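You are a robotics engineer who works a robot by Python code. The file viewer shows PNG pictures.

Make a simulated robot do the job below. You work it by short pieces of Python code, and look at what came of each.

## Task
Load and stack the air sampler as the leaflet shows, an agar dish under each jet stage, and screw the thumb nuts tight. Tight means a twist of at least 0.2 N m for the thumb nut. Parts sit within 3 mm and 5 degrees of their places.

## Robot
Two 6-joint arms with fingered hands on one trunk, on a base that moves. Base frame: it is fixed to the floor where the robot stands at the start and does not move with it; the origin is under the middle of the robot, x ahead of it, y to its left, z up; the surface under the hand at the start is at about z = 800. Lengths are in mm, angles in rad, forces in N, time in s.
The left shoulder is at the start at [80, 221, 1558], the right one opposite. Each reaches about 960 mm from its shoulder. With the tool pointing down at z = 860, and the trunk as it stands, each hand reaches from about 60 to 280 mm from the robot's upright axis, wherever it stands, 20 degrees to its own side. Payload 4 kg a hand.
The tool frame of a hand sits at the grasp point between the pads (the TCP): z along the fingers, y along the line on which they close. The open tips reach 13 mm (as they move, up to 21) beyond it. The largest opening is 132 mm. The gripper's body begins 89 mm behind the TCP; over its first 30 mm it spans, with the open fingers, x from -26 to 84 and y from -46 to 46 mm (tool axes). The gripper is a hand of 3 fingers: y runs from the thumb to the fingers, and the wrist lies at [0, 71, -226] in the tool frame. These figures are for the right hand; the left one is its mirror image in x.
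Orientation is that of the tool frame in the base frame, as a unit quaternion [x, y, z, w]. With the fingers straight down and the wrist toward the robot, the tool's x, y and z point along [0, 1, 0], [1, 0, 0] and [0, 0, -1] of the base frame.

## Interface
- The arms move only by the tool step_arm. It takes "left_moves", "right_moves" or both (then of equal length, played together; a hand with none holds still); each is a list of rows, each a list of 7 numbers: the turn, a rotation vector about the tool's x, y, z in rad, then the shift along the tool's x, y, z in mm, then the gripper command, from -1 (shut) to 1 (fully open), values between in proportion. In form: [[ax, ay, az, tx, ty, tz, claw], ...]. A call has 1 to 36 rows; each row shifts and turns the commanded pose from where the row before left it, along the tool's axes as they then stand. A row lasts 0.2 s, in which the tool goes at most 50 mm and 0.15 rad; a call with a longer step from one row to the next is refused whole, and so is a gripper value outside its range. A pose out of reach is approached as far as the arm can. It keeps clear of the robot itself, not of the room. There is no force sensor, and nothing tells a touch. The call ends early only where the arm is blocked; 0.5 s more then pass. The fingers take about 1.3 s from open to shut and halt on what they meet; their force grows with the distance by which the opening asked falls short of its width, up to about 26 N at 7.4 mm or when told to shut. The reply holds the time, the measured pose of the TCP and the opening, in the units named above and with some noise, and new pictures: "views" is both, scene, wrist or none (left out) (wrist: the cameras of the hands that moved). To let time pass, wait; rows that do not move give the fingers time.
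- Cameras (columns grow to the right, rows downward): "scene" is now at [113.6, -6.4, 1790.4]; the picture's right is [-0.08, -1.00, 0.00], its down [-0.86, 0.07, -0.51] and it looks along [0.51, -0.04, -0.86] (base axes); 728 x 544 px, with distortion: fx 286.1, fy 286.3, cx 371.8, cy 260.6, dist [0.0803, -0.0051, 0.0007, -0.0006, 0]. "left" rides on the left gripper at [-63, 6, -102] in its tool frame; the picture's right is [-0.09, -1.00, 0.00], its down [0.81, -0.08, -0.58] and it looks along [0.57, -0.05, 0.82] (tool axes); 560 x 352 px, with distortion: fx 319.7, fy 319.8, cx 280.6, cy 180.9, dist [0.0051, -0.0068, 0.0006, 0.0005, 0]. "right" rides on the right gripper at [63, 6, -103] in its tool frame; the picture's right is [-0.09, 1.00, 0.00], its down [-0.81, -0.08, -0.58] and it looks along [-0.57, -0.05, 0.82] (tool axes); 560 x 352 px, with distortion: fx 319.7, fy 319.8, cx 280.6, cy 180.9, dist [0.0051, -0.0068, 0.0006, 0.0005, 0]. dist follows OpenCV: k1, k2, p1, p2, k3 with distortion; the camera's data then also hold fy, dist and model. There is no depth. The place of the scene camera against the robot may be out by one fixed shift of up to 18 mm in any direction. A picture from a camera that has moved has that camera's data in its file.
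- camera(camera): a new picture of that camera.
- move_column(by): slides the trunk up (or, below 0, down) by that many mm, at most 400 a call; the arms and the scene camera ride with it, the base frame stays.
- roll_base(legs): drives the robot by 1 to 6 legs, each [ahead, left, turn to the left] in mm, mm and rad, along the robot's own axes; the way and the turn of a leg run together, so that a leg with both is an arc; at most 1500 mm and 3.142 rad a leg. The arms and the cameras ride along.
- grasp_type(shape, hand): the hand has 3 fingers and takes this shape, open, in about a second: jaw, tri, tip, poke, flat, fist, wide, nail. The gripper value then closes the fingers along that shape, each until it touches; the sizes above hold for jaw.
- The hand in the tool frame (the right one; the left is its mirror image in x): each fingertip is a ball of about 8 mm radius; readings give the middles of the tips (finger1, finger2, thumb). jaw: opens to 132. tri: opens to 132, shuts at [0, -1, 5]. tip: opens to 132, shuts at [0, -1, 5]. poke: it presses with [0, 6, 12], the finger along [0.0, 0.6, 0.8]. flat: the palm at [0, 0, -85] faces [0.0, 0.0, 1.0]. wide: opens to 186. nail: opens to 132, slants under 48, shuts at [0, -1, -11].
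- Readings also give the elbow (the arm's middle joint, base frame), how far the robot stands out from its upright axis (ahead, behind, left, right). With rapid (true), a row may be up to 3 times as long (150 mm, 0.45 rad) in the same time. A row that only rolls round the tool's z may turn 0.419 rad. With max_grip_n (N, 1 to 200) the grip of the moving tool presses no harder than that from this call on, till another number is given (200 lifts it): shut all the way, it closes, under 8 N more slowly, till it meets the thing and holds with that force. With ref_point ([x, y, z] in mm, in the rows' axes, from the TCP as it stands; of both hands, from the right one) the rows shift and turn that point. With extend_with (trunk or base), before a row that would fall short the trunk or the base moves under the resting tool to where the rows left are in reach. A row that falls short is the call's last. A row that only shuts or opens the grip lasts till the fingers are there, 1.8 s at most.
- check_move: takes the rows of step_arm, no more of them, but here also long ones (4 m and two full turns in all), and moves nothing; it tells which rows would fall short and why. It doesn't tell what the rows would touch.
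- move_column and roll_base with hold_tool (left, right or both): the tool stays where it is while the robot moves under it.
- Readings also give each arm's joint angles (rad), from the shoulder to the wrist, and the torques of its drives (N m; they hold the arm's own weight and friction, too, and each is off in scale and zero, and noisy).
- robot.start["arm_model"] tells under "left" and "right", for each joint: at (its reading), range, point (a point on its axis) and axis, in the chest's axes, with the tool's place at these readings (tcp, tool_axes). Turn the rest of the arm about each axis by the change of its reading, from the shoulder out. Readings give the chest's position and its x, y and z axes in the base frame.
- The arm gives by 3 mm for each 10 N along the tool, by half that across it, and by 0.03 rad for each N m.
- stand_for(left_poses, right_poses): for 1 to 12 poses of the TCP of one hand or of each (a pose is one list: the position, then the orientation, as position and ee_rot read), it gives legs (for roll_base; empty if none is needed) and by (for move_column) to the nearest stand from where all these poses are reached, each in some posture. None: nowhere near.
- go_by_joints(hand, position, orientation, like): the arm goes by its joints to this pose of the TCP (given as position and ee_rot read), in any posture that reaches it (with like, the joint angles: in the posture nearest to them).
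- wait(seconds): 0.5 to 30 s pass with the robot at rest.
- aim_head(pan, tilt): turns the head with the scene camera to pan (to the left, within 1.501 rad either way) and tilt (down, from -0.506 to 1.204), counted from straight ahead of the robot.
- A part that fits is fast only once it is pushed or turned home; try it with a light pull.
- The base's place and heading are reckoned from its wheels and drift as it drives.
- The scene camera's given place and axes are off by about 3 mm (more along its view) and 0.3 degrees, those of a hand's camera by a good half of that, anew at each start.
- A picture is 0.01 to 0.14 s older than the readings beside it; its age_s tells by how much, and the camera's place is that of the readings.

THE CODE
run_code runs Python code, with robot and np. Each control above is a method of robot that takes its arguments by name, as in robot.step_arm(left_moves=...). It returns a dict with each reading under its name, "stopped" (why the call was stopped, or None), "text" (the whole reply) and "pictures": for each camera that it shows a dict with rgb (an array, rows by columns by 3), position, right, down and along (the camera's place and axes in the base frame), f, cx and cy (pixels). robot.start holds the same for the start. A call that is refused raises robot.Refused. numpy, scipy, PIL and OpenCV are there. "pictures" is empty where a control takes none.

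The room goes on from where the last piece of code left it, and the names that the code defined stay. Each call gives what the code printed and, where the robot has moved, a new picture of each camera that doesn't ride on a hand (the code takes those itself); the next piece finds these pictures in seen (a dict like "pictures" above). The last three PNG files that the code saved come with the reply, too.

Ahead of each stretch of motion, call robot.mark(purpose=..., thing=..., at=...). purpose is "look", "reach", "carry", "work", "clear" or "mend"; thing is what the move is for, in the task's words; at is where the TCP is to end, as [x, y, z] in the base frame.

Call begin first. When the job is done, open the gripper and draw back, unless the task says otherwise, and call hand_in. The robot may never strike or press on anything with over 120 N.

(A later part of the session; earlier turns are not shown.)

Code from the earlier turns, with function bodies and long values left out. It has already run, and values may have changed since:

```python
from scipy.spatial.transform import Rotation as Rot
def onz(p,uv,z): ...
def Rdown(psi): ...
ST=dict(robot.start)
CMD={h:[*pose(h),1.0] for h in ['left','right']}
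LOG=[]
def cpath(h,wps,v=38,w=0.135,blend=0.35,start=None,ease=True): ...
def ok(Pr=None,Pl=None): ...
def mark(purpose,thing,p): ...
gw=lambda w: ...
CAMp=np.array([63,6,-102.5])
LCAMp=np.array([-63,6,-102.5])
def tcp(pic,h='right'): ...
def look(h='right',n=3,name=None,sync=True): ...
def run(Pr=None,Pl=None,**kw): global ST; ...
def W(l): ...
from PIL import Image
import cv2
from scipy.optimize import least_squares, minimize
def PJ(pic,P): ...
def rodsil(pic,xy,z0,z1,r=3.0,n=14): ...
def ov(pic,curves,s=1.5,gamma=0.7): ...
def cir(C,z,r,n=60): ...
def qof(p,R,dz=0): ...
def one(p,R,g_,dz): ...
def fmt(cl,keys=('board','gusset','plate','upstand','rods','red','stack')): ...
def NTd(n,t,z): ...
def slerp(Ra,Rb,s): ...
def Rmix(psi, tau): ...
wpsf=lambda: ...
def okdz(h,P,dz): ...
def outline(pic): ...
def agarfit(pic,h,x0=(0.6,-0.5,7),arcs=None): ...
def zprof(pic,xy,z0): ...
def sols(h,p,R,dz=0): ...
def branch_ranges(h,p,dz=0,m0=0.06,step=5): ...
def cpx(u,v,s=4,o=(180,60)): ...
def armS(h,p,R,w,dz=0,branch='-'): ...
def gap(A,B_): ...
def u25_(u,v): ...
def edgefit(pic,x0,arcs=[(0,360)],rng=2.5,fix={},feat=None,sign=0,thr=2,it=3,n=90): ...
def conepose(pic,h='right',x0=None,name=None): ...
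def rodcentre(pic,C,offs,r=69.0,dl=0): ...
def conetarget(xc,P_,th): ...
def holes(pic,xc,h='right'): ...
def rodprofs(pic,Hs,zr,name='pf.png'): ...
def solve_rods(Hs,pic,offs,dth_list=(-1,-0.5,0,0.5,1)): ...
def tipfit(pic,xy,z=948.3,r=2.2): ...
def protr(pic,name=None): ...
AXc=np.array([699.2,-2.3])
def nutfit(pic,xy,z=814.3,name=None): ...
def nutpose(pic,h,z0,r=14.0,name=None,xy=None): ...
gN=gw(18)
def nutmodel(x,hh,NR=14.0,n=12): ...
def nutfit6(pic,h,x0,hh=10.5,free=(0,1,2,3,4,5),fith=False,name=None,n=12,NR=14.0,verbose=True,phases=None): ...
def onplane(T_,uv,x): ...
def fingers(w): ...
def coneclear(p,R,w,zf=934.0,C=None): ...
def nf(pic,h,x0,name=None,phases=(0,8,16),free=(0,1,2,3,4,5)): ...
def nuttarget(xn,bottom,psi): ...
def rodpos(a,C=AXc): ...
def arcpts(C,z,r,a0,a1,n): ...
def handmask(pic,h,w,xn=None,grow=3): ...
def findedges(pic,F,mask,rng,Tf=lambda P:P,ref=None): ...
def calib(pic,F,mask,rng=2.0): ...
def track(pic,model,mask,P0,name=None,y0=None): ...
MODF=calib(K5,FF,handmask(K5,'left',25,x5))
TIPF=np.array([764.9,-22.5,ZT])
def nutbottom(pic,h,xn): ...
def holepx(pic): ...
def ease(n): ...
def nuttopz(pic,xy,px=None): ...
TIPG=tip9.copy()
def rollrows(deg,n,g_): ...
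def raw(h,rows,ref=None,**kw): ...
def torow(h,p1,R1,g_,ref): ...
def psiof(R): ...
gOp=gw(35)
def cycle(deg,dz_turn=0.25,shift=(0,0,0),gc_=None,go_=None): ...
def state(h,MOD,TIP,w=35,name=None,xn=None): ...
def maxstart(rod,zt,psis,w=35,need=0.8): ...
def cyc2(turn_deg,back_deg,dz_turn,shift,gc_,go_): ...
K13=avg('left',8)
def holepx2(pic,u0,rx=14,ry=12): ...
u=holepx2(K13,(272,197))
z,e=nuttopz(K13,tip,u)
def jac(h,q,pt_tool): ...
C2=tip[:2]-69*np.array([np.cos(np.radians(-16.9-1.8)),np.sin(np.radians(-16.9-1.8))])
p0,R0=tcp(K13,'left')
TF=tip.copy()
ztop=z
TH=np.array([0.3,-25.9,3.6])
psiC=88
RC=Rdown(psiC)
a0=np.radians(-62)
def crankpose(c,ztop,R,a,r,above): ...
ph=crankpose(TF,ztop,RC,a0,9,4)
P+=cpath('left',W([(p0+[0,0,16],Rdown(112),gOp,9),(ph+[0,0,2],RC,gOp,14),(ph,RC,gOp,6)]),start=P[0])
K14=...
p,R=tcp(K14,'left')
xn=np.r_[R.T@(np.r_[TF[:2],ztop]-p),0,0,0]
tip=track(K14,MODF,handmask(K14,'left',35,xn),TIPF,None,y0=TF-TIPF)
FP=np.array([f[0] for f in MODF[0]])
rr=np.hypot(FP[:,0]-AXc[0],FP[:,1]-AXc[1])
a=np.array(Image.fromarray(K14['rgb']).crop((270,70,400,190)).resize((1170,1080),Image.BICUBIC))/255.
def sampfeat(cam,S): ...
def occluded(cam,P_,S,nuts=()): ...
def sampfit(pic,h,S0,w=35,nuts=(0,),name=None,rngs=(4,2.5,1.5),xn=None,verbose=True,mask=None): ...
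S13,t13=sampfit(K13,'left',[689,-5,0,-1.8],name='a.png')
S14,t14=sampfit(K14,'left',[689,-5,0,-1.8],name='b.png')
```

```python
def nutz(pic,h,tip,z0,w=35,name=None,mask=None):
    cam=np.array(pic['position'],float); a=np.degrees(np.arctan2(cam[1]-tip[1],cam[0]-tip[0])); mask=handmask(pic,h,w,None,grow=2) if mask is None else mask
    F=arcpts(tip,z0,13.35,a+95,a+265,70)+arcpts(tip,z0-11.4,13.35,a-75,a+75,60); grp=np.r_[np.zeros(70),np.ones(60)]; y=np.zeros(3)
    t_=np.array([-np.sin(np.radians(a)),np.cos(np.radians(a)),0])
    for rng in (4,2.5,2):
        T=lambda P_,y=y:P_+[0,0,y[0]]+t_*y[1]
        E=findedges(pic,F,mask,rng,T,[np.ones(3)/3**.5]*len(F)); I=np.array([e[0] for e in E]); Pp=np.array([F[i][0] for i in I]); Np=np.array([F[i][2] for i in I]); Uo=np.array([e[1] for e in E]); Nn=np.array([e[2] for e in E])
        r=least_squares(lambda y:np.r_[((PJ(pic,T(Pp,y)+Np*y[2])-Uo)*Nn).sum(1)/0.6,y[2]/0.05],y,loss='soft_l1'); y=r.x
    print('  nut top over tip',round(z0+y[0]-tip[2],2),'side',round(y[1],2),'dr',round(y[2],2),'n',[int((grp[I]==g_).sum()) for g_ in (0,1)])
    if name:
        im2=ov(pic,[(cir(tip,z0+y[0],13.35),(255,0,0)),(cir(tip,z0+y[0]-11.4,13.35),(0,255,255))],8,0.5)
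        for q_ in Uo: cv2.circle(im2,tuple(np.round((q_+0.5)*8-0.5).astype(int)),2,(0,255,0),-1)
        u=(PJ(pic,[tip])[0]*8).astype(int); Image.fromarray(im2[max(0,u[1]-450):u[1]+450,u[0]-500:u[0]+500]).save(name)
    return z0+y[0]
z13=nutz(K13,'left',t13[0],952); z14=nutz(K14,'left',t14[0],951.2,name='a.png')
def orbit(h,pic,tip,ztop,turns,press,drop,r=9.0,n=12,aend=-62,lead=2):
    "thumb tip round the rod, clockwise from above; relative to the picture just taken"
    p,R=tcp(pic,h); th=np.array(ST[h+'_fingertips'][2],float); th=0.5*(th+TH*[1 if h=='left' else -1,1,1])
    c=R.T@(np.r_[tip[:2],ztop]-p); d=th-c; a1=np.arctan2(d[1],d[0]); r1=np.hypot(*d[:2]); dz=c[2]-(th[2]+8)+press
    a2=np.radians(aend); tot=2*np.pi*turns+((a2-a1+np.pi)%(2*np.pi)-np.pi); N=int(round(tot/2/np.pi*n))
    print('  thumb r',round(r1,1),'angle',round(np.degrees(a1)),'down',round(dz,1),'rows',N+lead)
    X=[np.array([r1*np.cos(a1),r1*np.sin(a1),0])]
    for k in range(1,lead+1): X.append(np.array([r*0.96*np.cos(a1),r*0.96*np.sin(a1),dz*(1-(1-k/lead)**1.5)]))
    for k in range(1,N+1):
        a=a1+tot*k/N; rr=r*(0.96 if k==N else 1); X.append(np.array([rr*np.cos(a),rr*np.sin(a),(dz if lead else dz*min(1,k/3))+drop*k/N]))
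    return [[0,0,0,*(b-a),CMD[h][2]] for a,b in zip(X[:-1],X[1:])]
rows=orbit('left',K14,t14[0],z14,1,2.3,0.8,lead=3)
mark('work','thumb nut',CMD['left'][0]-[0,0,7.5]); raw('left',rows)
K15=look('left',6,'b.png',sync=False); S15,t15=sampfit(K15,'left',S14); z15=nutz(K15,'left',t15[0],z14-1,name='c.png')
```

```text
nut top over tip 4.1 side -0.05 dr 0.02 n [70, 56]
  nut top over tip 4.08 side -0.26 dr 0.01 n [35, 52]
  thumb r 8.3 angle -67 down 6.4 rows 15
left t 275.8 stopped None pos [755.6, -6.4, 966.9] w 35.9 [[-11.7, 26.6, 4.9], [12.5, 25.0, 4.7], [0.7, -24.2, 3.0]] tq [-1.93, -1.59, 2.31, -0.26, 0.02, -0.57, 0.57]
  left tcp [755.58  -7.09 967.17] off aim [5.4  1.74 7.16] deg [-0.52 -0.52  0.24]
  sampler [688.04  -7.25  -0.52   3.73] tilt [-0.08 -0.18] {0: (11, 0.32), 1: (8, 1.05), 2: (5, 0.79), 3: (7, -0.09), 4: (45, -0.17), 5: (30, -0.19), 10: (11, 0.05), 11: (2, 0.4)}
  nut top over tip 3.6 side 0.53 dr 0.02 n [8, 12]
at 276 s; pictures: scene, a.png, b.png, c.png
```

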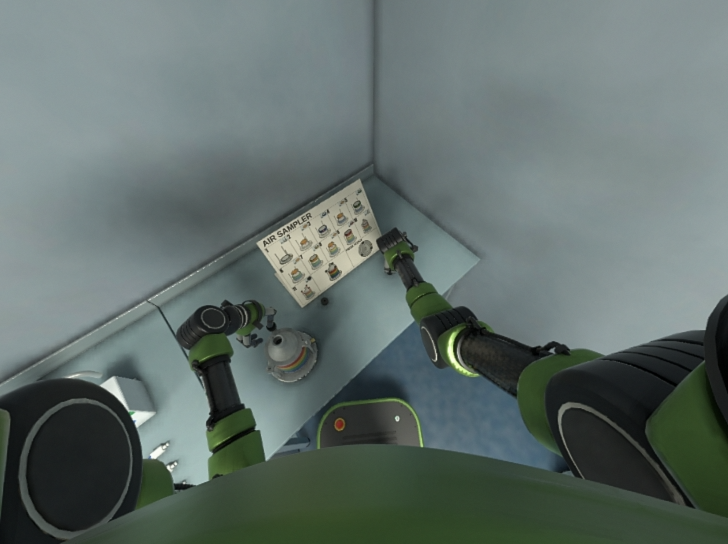

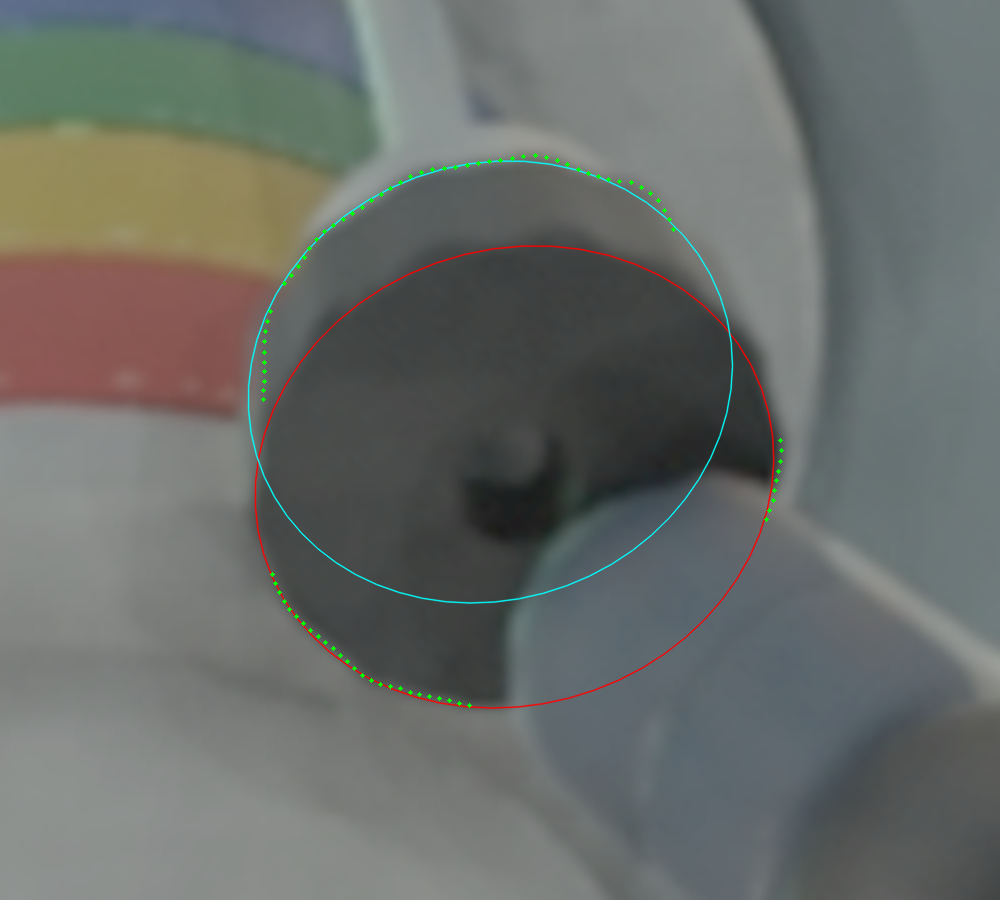

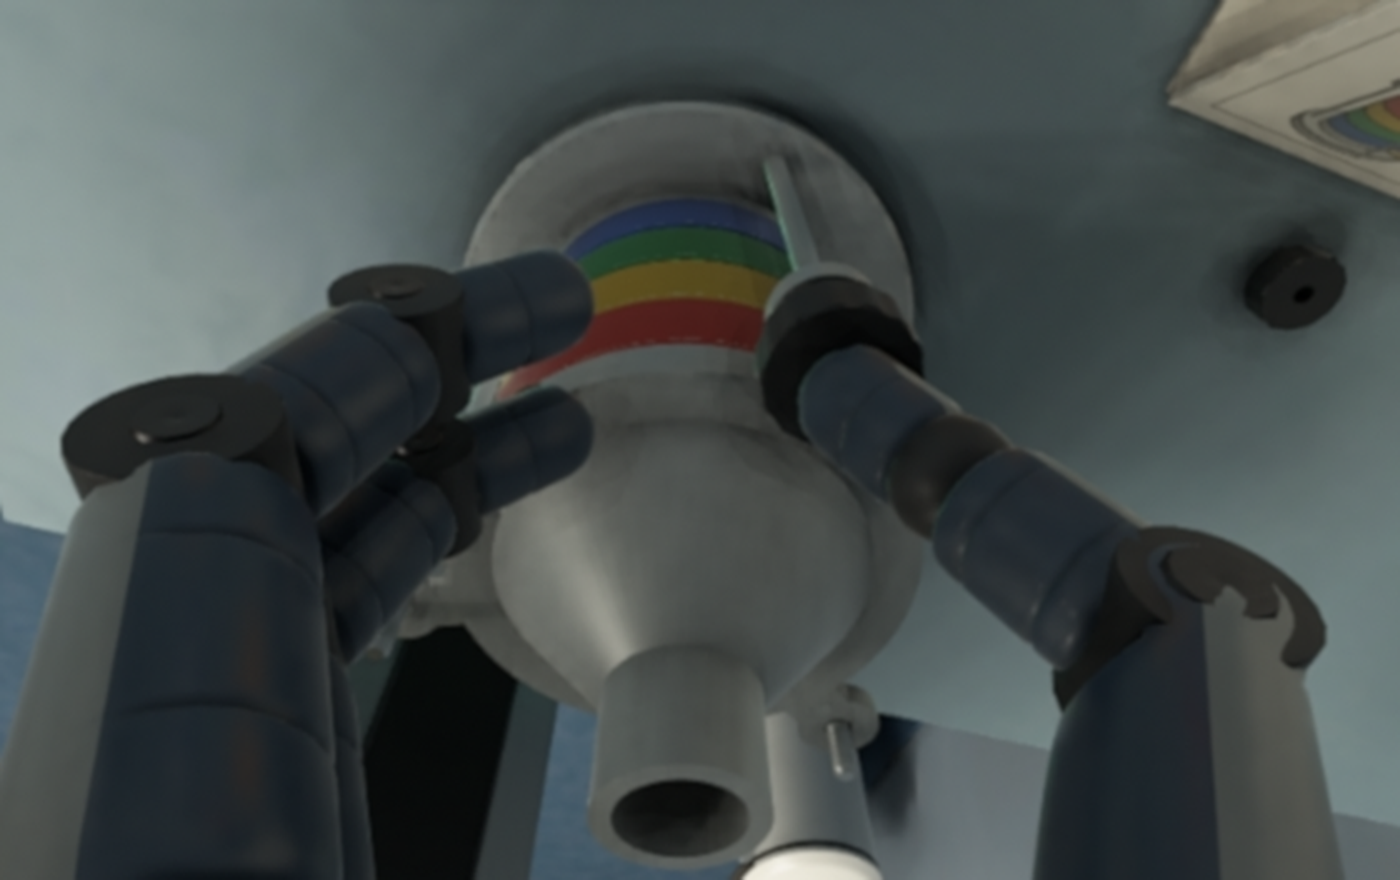

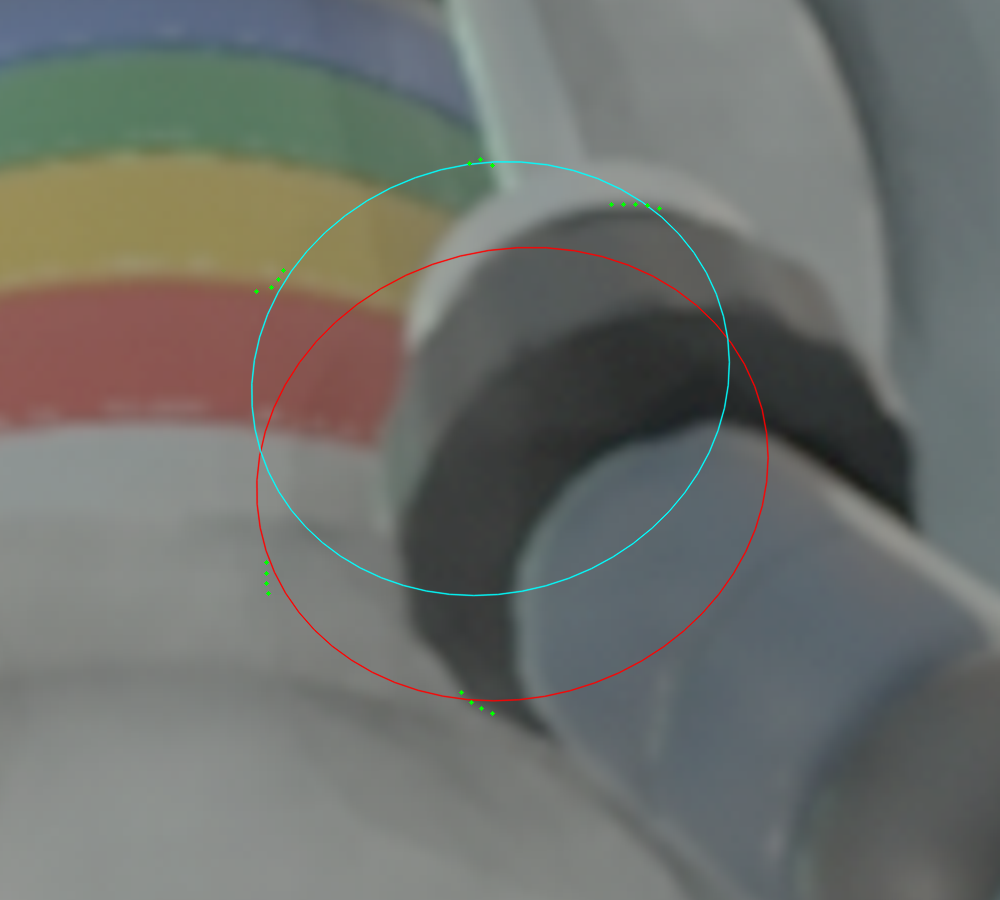

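```python
best=None
for yw in (-3,-5,-7):
    S15,t15=sampfit(K15,'left',[688,-7,-0.5,yw],name='b.png' if yw==-5 else None)
S15,t15=sampfit(K15,'left',S15,name='b.png'); print(np.round(t15,1))
z15=nutz(K15,'left',t15[0],952,name='c.png')
p,R=tcp(K15,'left'); thw=p+R@np.array(ST['left_fingertips'][2]); print('thumb',thw,'rel. rod',R.T@(thw-t15[0]))
q=np.array(ST['left_joint angles']); dt=np.array(ST['left_joint torques'])-np.array([0.9,4.9,2,8.95,-0.3,0.3,0.35]); wt=1/np.array([.45,.6,1e3,.5,.1,.1,.07])
for nm,pt in [('thumb',[0.7,-24,11]),('f2',[12,25,12]),('f1',[-12,25,12]),('knuckle',[0,-38,-13])]:
    J=jac('left',q,np.array(pt,float))[:,:3]; F=np.linalg.lstsq(J*wt[:,None],dt*wt,rcond=None)[0]; print(nm,F,(dt-J@F)*wt)
print(TIPF,TIPG,LCAMp,CAMp)
```

```text
sampler [687.95  -7.25  -0.59  -2.8 ] tilt [-0.07 -0.23] {0: (12, -0.64), 1: (10, 0.87), 2: (7, 0.52), 3: (8, -0.06), 4: (44, -0.17), 5: (30, -0.26), 10: (12, -0.37), 11: (12, -0.41)}
  sampler [687.99  -7.24  -0.57  -2.84] tilt [-0.06 -0.23] {0: (13, -0.64), 1: (9, 0.99), 2: (7, 0.67), 3: (7, -0.05), 4: (42, -0.17), 5: (30, -0.24), 10: (13, -0.44), 11: (13, -0.41)}
  sampler [688.    -7.22  -0.55  -2.87] tilt [-0.05 -0.21] {0: (12, -0.13), 1: (9, 0.79), 2: (7, 0.56), 3: (8, -0.11), 4: (41, -0.2), 5: (30, -0.22), 10: (13, -0.46), 11: (13, -0.41)}
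  sampler [687.96  -7.25  -0.59  -2.8 ] tilt [-0.07 -0.23] {0: (12, -0.64), 1: (10, 0.87), 2: (7, 0.52), 3: (8, -0.05), 4: (44, -0.17), 5: (30, -0.26), 10: (12, -0.37), 11: (12, -0.41)}
[[752.9 -30.5 948. ]
 [675.6  60.7 947.6]
 [635.3 -51.9 947.6]]
  nut top over tip 4.24 side -0.31 dr 0.15 n [23, 52]
thumb [754.17 -31.29 964.38] rel. rod [ -1.49  -0.9  -16.35]
thumb [ 3.58 -9.22 24.1 ] [ 0.38  0.45  0.   -0.34  0.26 -0.49 -0.82]
f2 [ 4.44 -4.29 23.53] [-2.42  1.98  0.   -0.77  0.22 -2.14 -2.27]
f1 [ 2.1  -4.66 24.56] [-2.84  0.98  0.   -0.12 -0.23 -2.15 -2.46]
knuckle [  3.86 -11.43  23.64] [ 1.83 -0.2   0.   -0.66  0.58  0.12  0.21]
[764.9 -22.5 948.3] [765.87 -21.16 947.15] [ -63.     6.  -102.5] [  63.     6.  -102.5]
at 276 s; pictures: b.png, c.png
```

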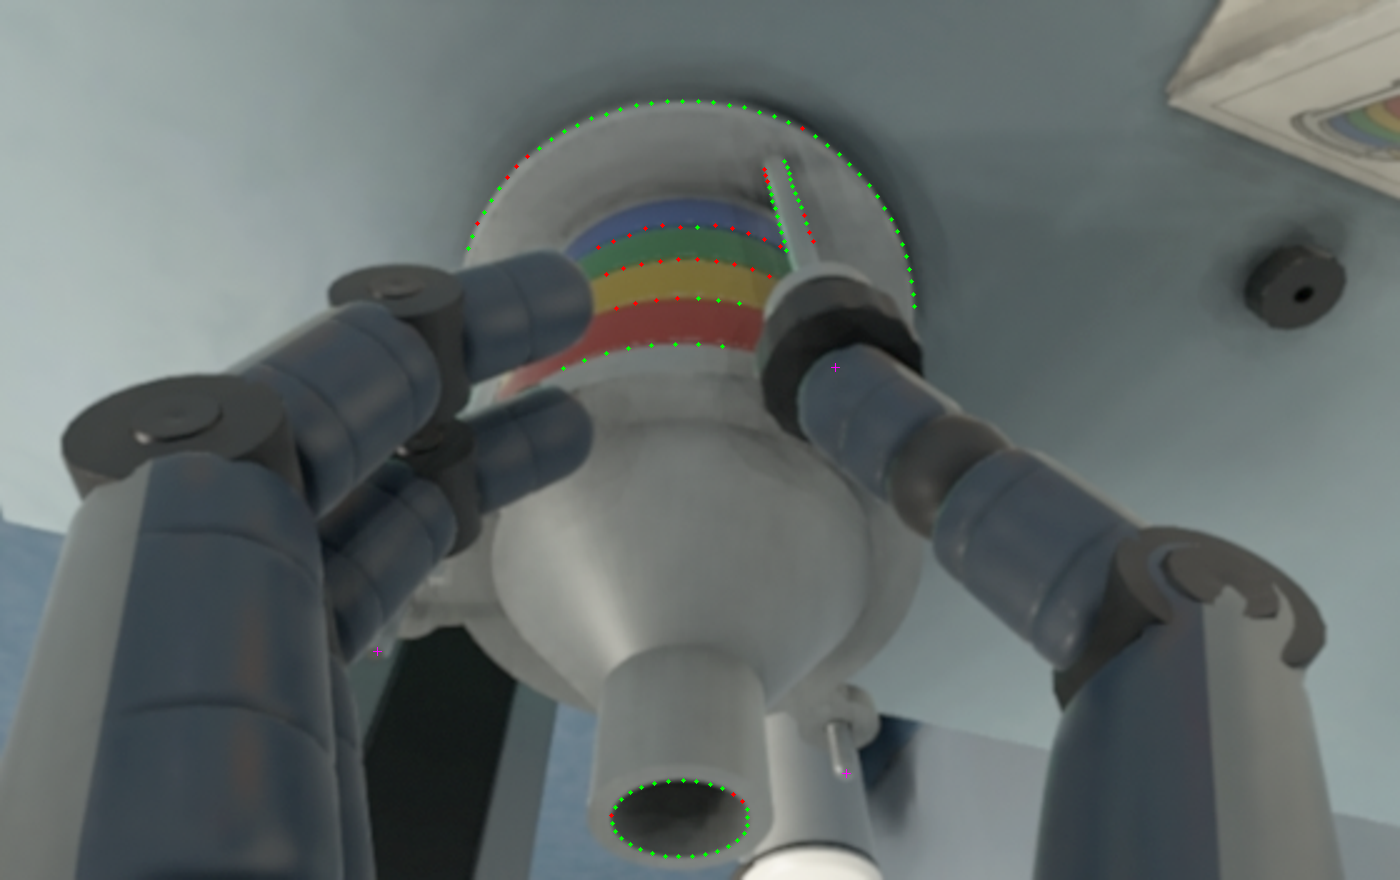

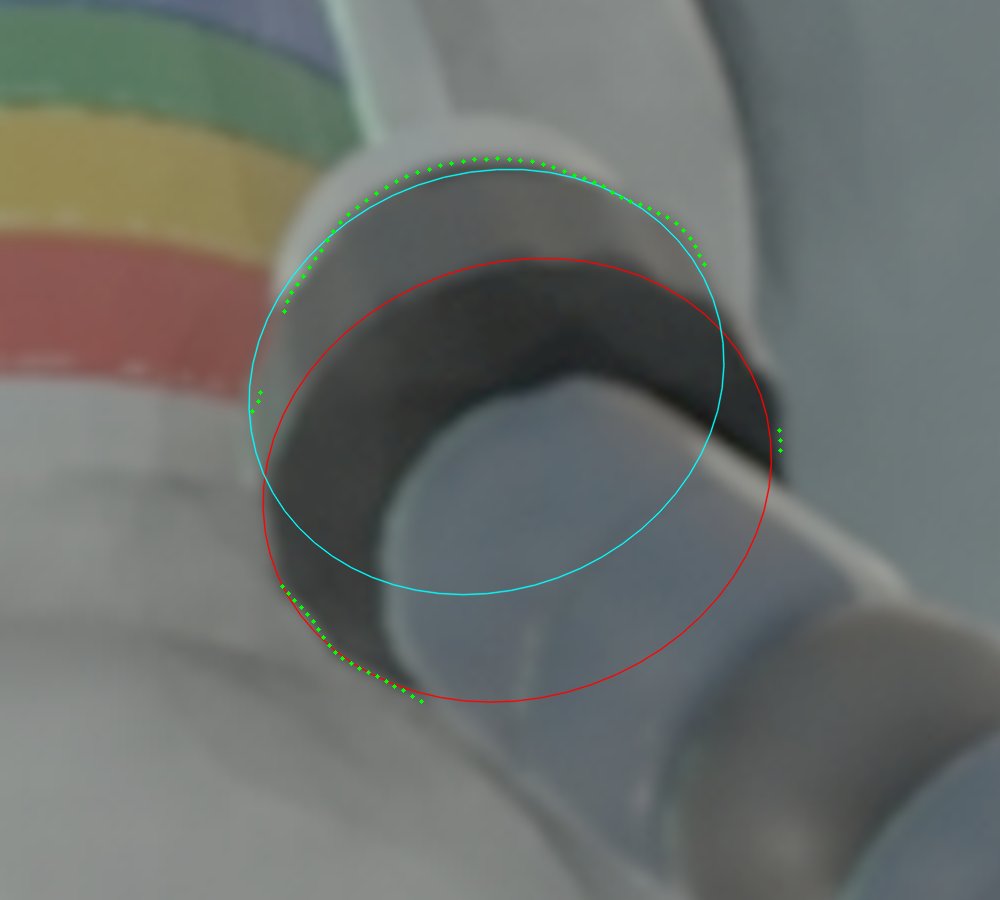

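```python
def zoom(pic,P_,curves,s=12,half=(55,45),gam=0.5,lo=None):
    u=PJ(pic,[P_])[0]; x0,y0=int(u[0]-half[0]),int(u[1]-half[1])
    a=pic['rgb'][y0:y0+2*half[1],x0:x0+2*half[0]].astype(float)/255; a=a**gam
    l,h_=np.percentile(a,[0.5,99.5]) if lo is None else lo; a=np.clip((a-l)/(h_-l),0,1)
    im=np.ascontiguousarray(cv2.resize((a*255).astype(np.uint8),None,fx=s,fy=s,interpolation=cv2.INTER_CUBIC))
    for c,col in curves:
        U=(PJ(pic,c)-[x0,y0]+0.5)*s-0.5
        for q_ in U: cv2.circle(im,tuple(np.round(q_).astype(int)),2,col,-1)
    return im
T=t13[0]
Image.fromarray(zoom(K13,T-[0,0,6],[],half=(45,42))).save('a.png')
Image.fromarray(zoom(K13,T-[0,0,6],[(cir(T,934,11),(255,0,0)),(cir(T,927,11),(255,0,255)),(cir(T,z13-11.4,13.35),(0,255,255)),(cir(T,934,9),(255,255,0))],half=(45,42))).save('b.png')
n2=onz(K15,np.array([[1303/2.5,294/2.5]]),814.3)[0]; print(n2, onz(K14,np.array([[1315/2.5,276/2.5]]),814.3))
Image.fromarray(zoom(K15,n2-[0,0,6],[(cir(n2,814.3,13.35,30),(255,0,0)),(cir(n2,803,13.35,30),(0,255,255))],s=14,half=(34,34))).save('c.png')
print(sorted([(l['left_position'][2],l['time'],l['left_width']) for l in LOG])[:6]); print(sorted([(l['right_position'][2],l['time'],l['right_width']) for l in LOG])[:8])
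```

```text
[ 719.16 -218.64  814.3 ] [[ 719.3  -217.11  814.3 ]]
[(813.9, 105.6, 82.6), (814.0, 217.9, 26.0), (814.3, 216.9, 40.4), (815.2, 159.7, 83.5), (816.3, 180.3, 106.1), (816.4, 179.5, 120.5)]
[(709.4, 105.6, 101.6), (709.4, 106.8, 101.6), (709.9, 101.8, 101.6), (728.9, 148.1, 101.6), (728.9, 149.5, 101.6), (728.9, 151.8, 101.6), (728.9, 153.5, 101.6), (729.3, 146.3, 101.6)]
at 276 s; pictures: a.png, b.png, c.png
```

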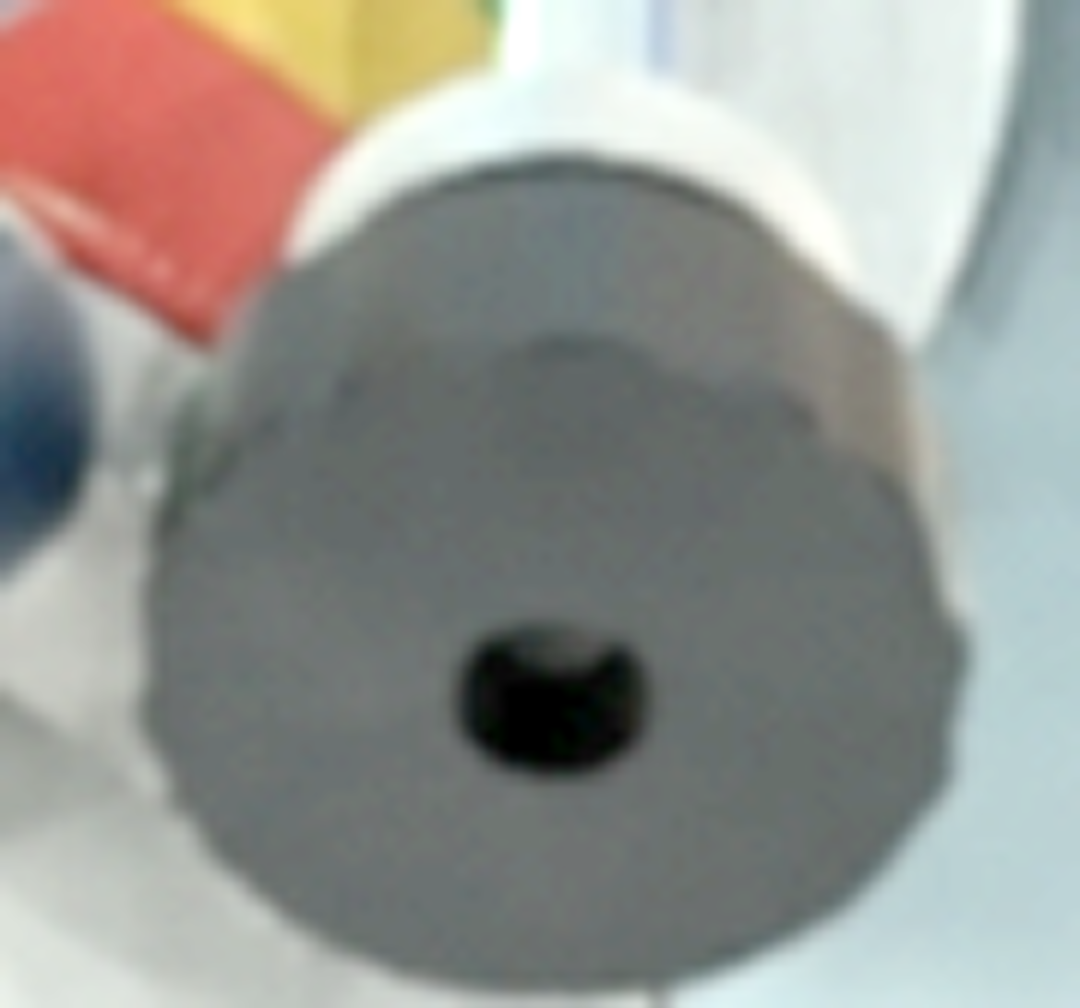

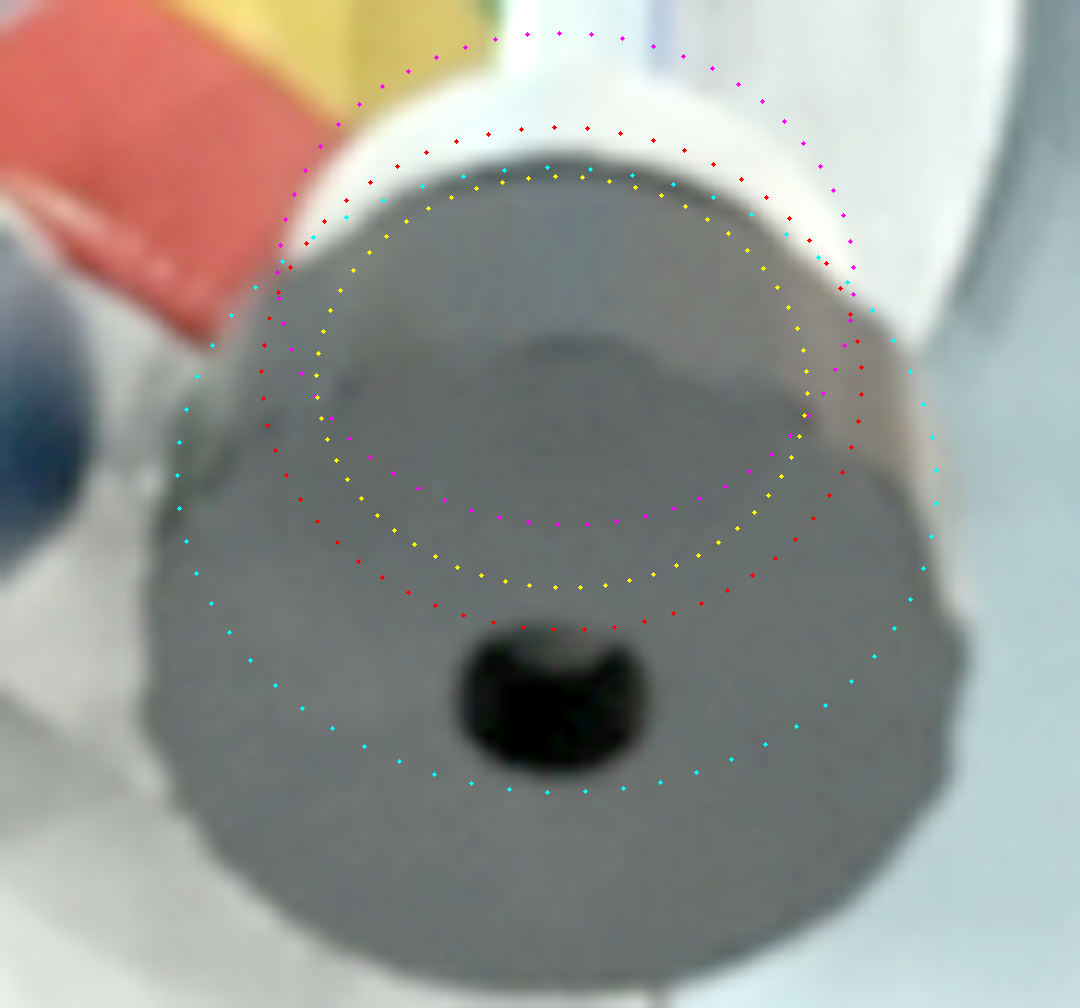

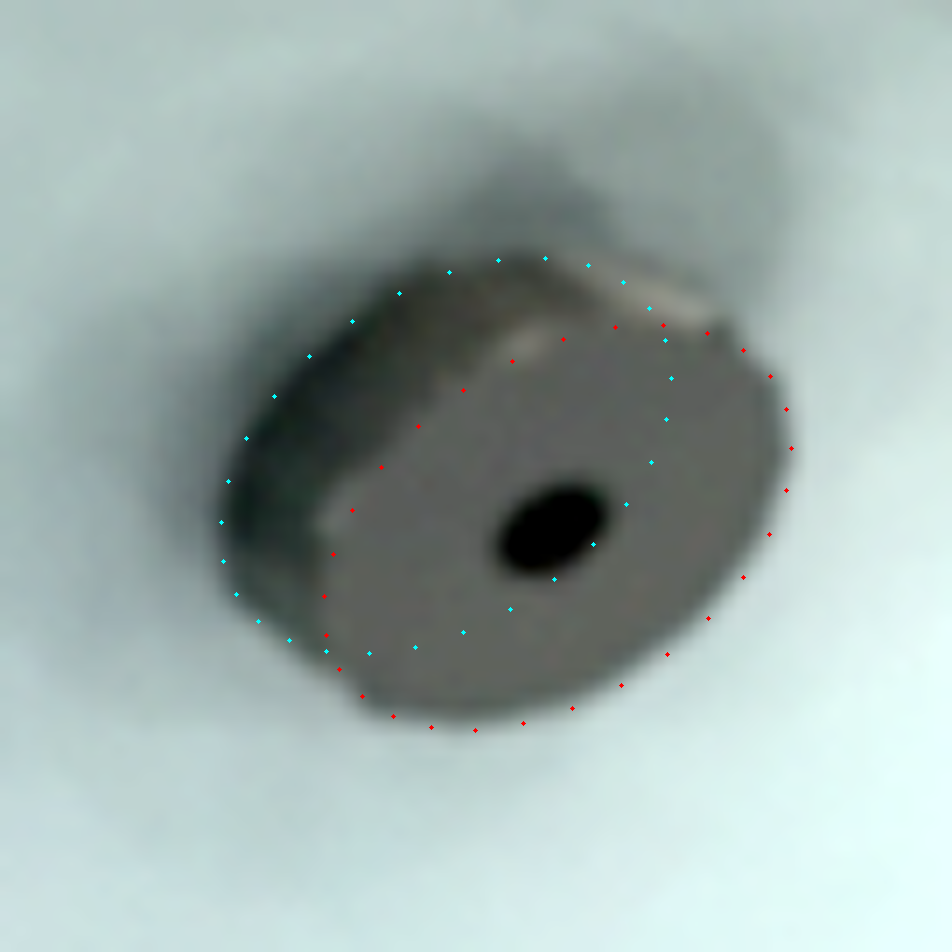

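```python
SAMP=S15.copy(); TF=t15[0].copy(); ztop=952.3
REF=np.array([0.2,2.6,0]); psiT=70; RT=Rdown(psiT)
pg=np.r_[TF[:2],ztop+1.5]-RT@REF
pc,Rc,_=CMD['left']
P=[(pc+[1.5,1.5,7],Rc,gOp),(pc+[2,1.5,13],Rc,gOp)]
P+=cpath('left',W([(pg+[0,0,19],RT,gw(40),12),(pg,RT,gw(40),9)]),start=P[-1]); print(len(P))
for p,R,g in P: print(np.round(R.T@(np.r_[TF[:2],ztop]-p),1),round(psiof(R)),round(coneclear(p-[0,0,5],R,38,934,SAMP[:2]),1))
if ok(None,P):
    mark('reach','thumb nut',pg); run(None,P); print(ST['left_joint torques'])
    K16=look('left',6,'a.png',sync=False); S16,t16=sampfit(K16,'left',SAMP,w=40); z16=nutz(K16,'left',t16[0],952.3,w=40,name='b.png')
    p,R=tcp(K16,'left'); print('nut in tool',R.T@(np.r_[t16[0][:2],z16]-p))
```

```text
9
[ -2.  -23.1  14.7] 88 15.9
[ -1.5 -23.1  20.7] 88 21.9
[ -2.1 -20.4  20.7] 86 21.8
[ -2.7 -13.4  20.6] 81 21.8
[-1.8 -4.2 19.9] 75 21.3
[-0.3  1.2 16.2] 71 17.8
[0.2 2.6 9.2] 70 11.4
[0.2 2.6 3.7] 70 6.4
[0.2 2.6 1.5] 70 4.5
left t 278.0 read [753.2 -32.8 954.6] w 39.2 tips [[-12.4, 27.6, 5.1], [11.8, 27.3, 5.2], [0.0, -29.4, 4.4]]
[1.49, 7.44, 2.18, 8.64, -0.17, 0.4, 0.33]
  left tcp [751.98 -32.88 955.17] off aim [-0.18  0.13  1.37] deg [0.27 0.08 0.07]
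  sampler [687.44  -7.46   0.23  -2.79] tilt [-0.09 -0.07] {0: (15, -0.14), 1: (8, 0.04), 2: (3, 0.08), 3: (2, 0.2), 4: (44, 0.0), 5: (8, -0.03), 10: (12, -0.23), 11: (12, -0.26)}
  nut top over tip 4.53 side -0.18 dr 0.15 n [66, 58]
nut in tool [0.36 2.19 1.99]
at 278 s; pictures: scene, a.png, b.png
```

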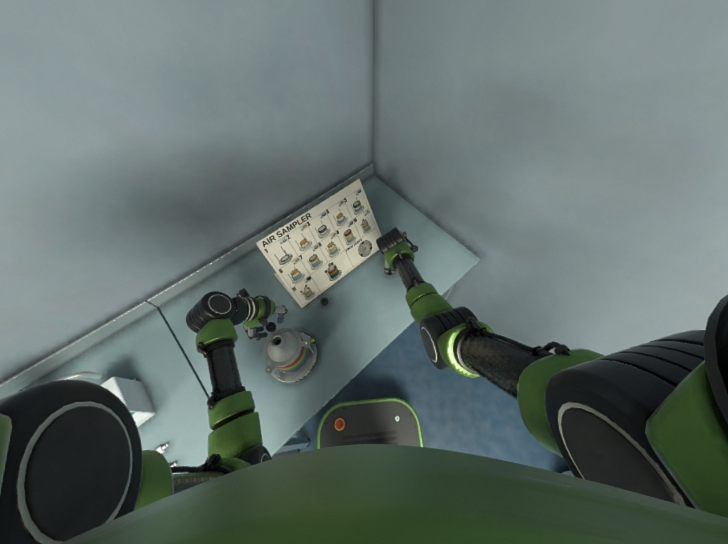

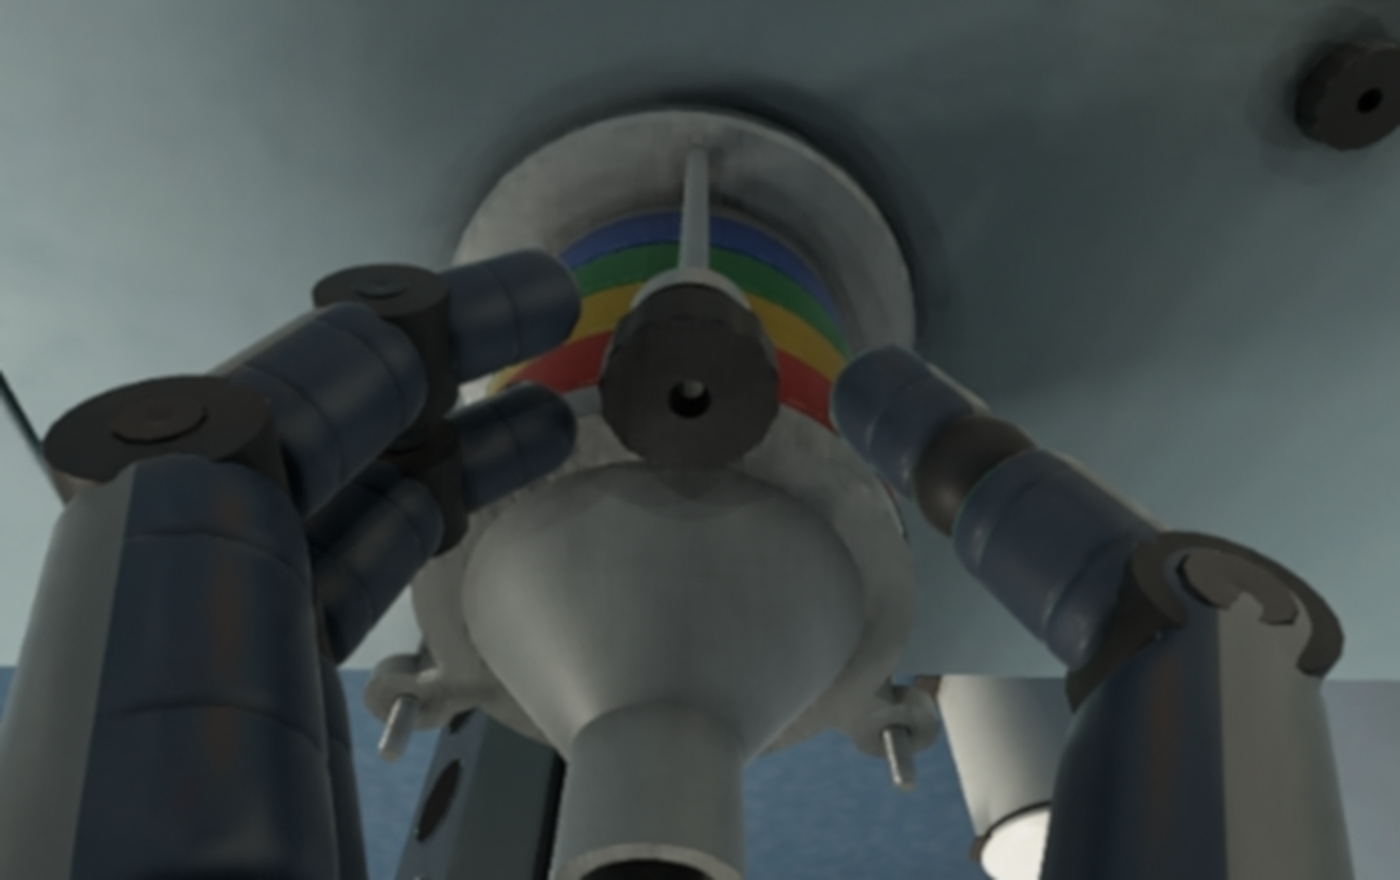

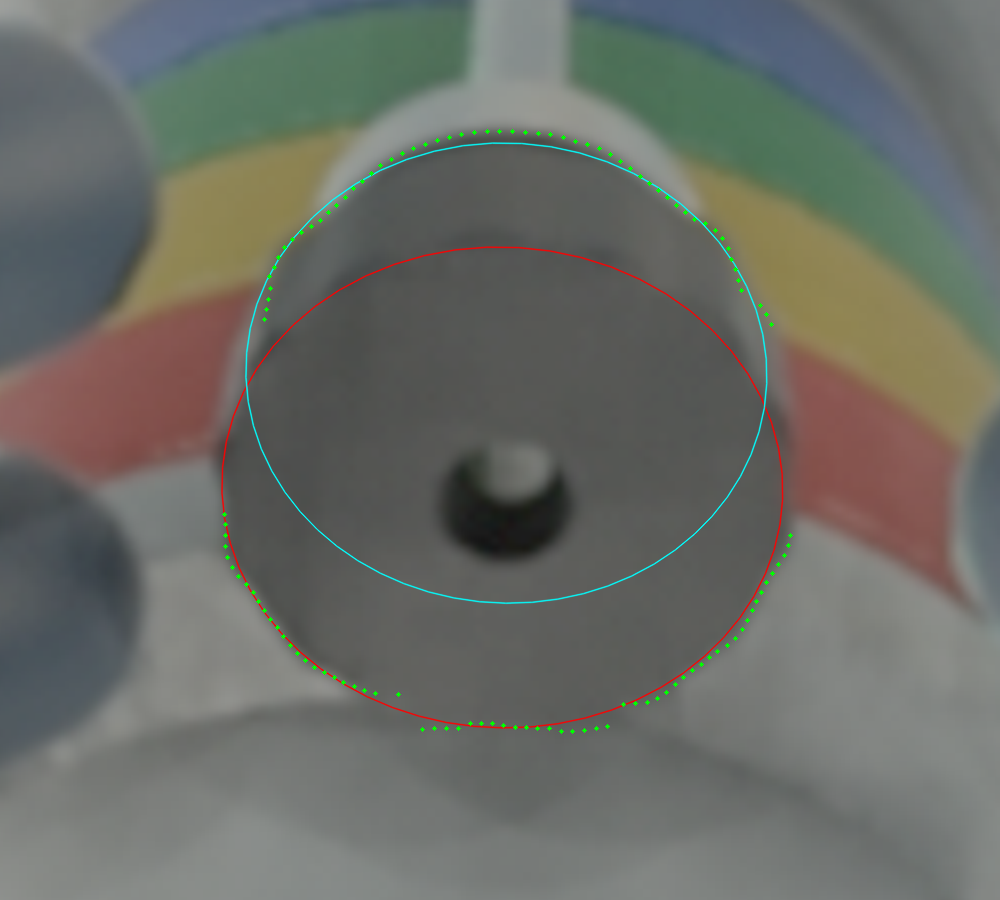

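```python
def flutes(pic,h,tip,zt,w=35,ns=(14,),name=None,mask=None):
    "phase of the nut's flutes (base frame, deg) from the outline of its top"
    cam=np.array(pic['position'],float); a=np.degrees(np.arctan2(cam[1]-tip[1],cam[0]-tip[0])); mask=handmask(pic,h,w,None,grow=1) if mask is None else mask
    A=np.linspace(a-180,a+180,241)[:-1]; F=[arcpts(tip,zt,13.35,x,x,1)[0] for x in A]
    E=findedges(pic,F,mask,3.0,ref=[np.ones(3)/3**.5]*len(F)); aa=np.radians([A[e[0]] for e in E]); dr=np.array([e[4]/e[5] for e in E]); out=[]
    for n in ns:
        M=np.c_[np.cos(n*aa),np.sin(n*aa),np.ones(len(aa)),np.cos(aa),np.sin(aa),np.cos(2*aa),np.sin(2*aa)]
        c=least_squares(lambda c:(M@c-dr)/0.1,np.zeros(7),loss='soft_l1').x; out.append((n,round(float(np.hypot(*c[:2])),3),round(float(np.degrees(np.arctan2(c[1],c[0]))/n%(360/n)),1)))
    print('  flutes (n, amp, phase)',out,'pts',len(E)); return out
for pic,t_,z_,w_ in [(K13,t13,z13,35),(K14,t14,z14,35),(K15,t15,z15,35),(K16,t16,z16,40)]: flutes(pic,'left',t_[0],z_,w_,ns=(10,12,14,16))
rows=[[0,0,0,0.1,-0.3,1.5,gw(30)],[0,0,0,0,0,0,gN]]+rollrows(16,4,gN)
mark('work','thumb nut',CMD['left'][0]); raw('left',rows,REF)
K17=look('left',6,'a.png',sync=False); print(psiof(tcp(K17,'left')[1]))
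S17,t17=sampfit(K17,'left',S16-[0,0,0,2],w=26,name='b.png',rngs=(7,4,2.5,1.5)); z17=nutz(K17,'left',t17[0],952.8,w=26); flutes(K17,'left',t17[0],z17,26,ns=(10,12,14,16))
```

```text
flutes (n, amp, phase) [(10, 0.026, 13.4), (12, 0.02, 11.2), (14, 0.11, 23.1), (16, 0.027, 17.7)] pts 228
  flutes (n, amp, phase) [(10, 0.023, 24.4), (12, 0.018, 3.7), (14, 0.195, 24.1), (16, 0.032, 16.8)] pts 186
  flutes (n, amp, phase) [(10, 0.045, 9.4), (12, 0.064, 23.9), (14, 0.162, 13.2), (16, 0.104, 5.5)] pts 170
  flutes (n, amp, phase) [(10, 0.077, 5.2), (12, 0.117, 1.2), (14, 0.188, 14.5), (16, 0.059, 22.1)] pts 232
left t 280.7 stopped None pos [751.4, -31.7, 951.5] w 22.3 [[-12.2, 18.1, 5.3], [11.5, 17.0, 3.9], [0.3, -16.8, 1.7]] tq [0.25, 11.15, 2.56, 9.62, 0.04, 0.57, 0.14]
  left tcp [751.32 -31.11 952.8 ] off aim [0.02 1.86 0.5 ] deg [0.2  0.09 0.05]
54.04932408140344
  sampler [688.29  -6.76   0.45  -2.73] tilt [ 0.02 -0.01] {0: (14, -0.11), 1: (9, -0.06), 2: (7, 0.13), 4: (45, -0.0), 5: (3, -0.05), 10: (12, -0.3), 11: (12, -0.32)}
  nut top over tip 4.61 side 0.23 dr 0.18 n [28, 37]
  flutes (n, amp, phase) [(10, 0.051, 16.2), (12, 0.022, 0.3), (14, 0.109, 24.4), (16, 0.026, 8.8)] pts 118
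at 281 s; pictures: scene, a.png, b.png
```

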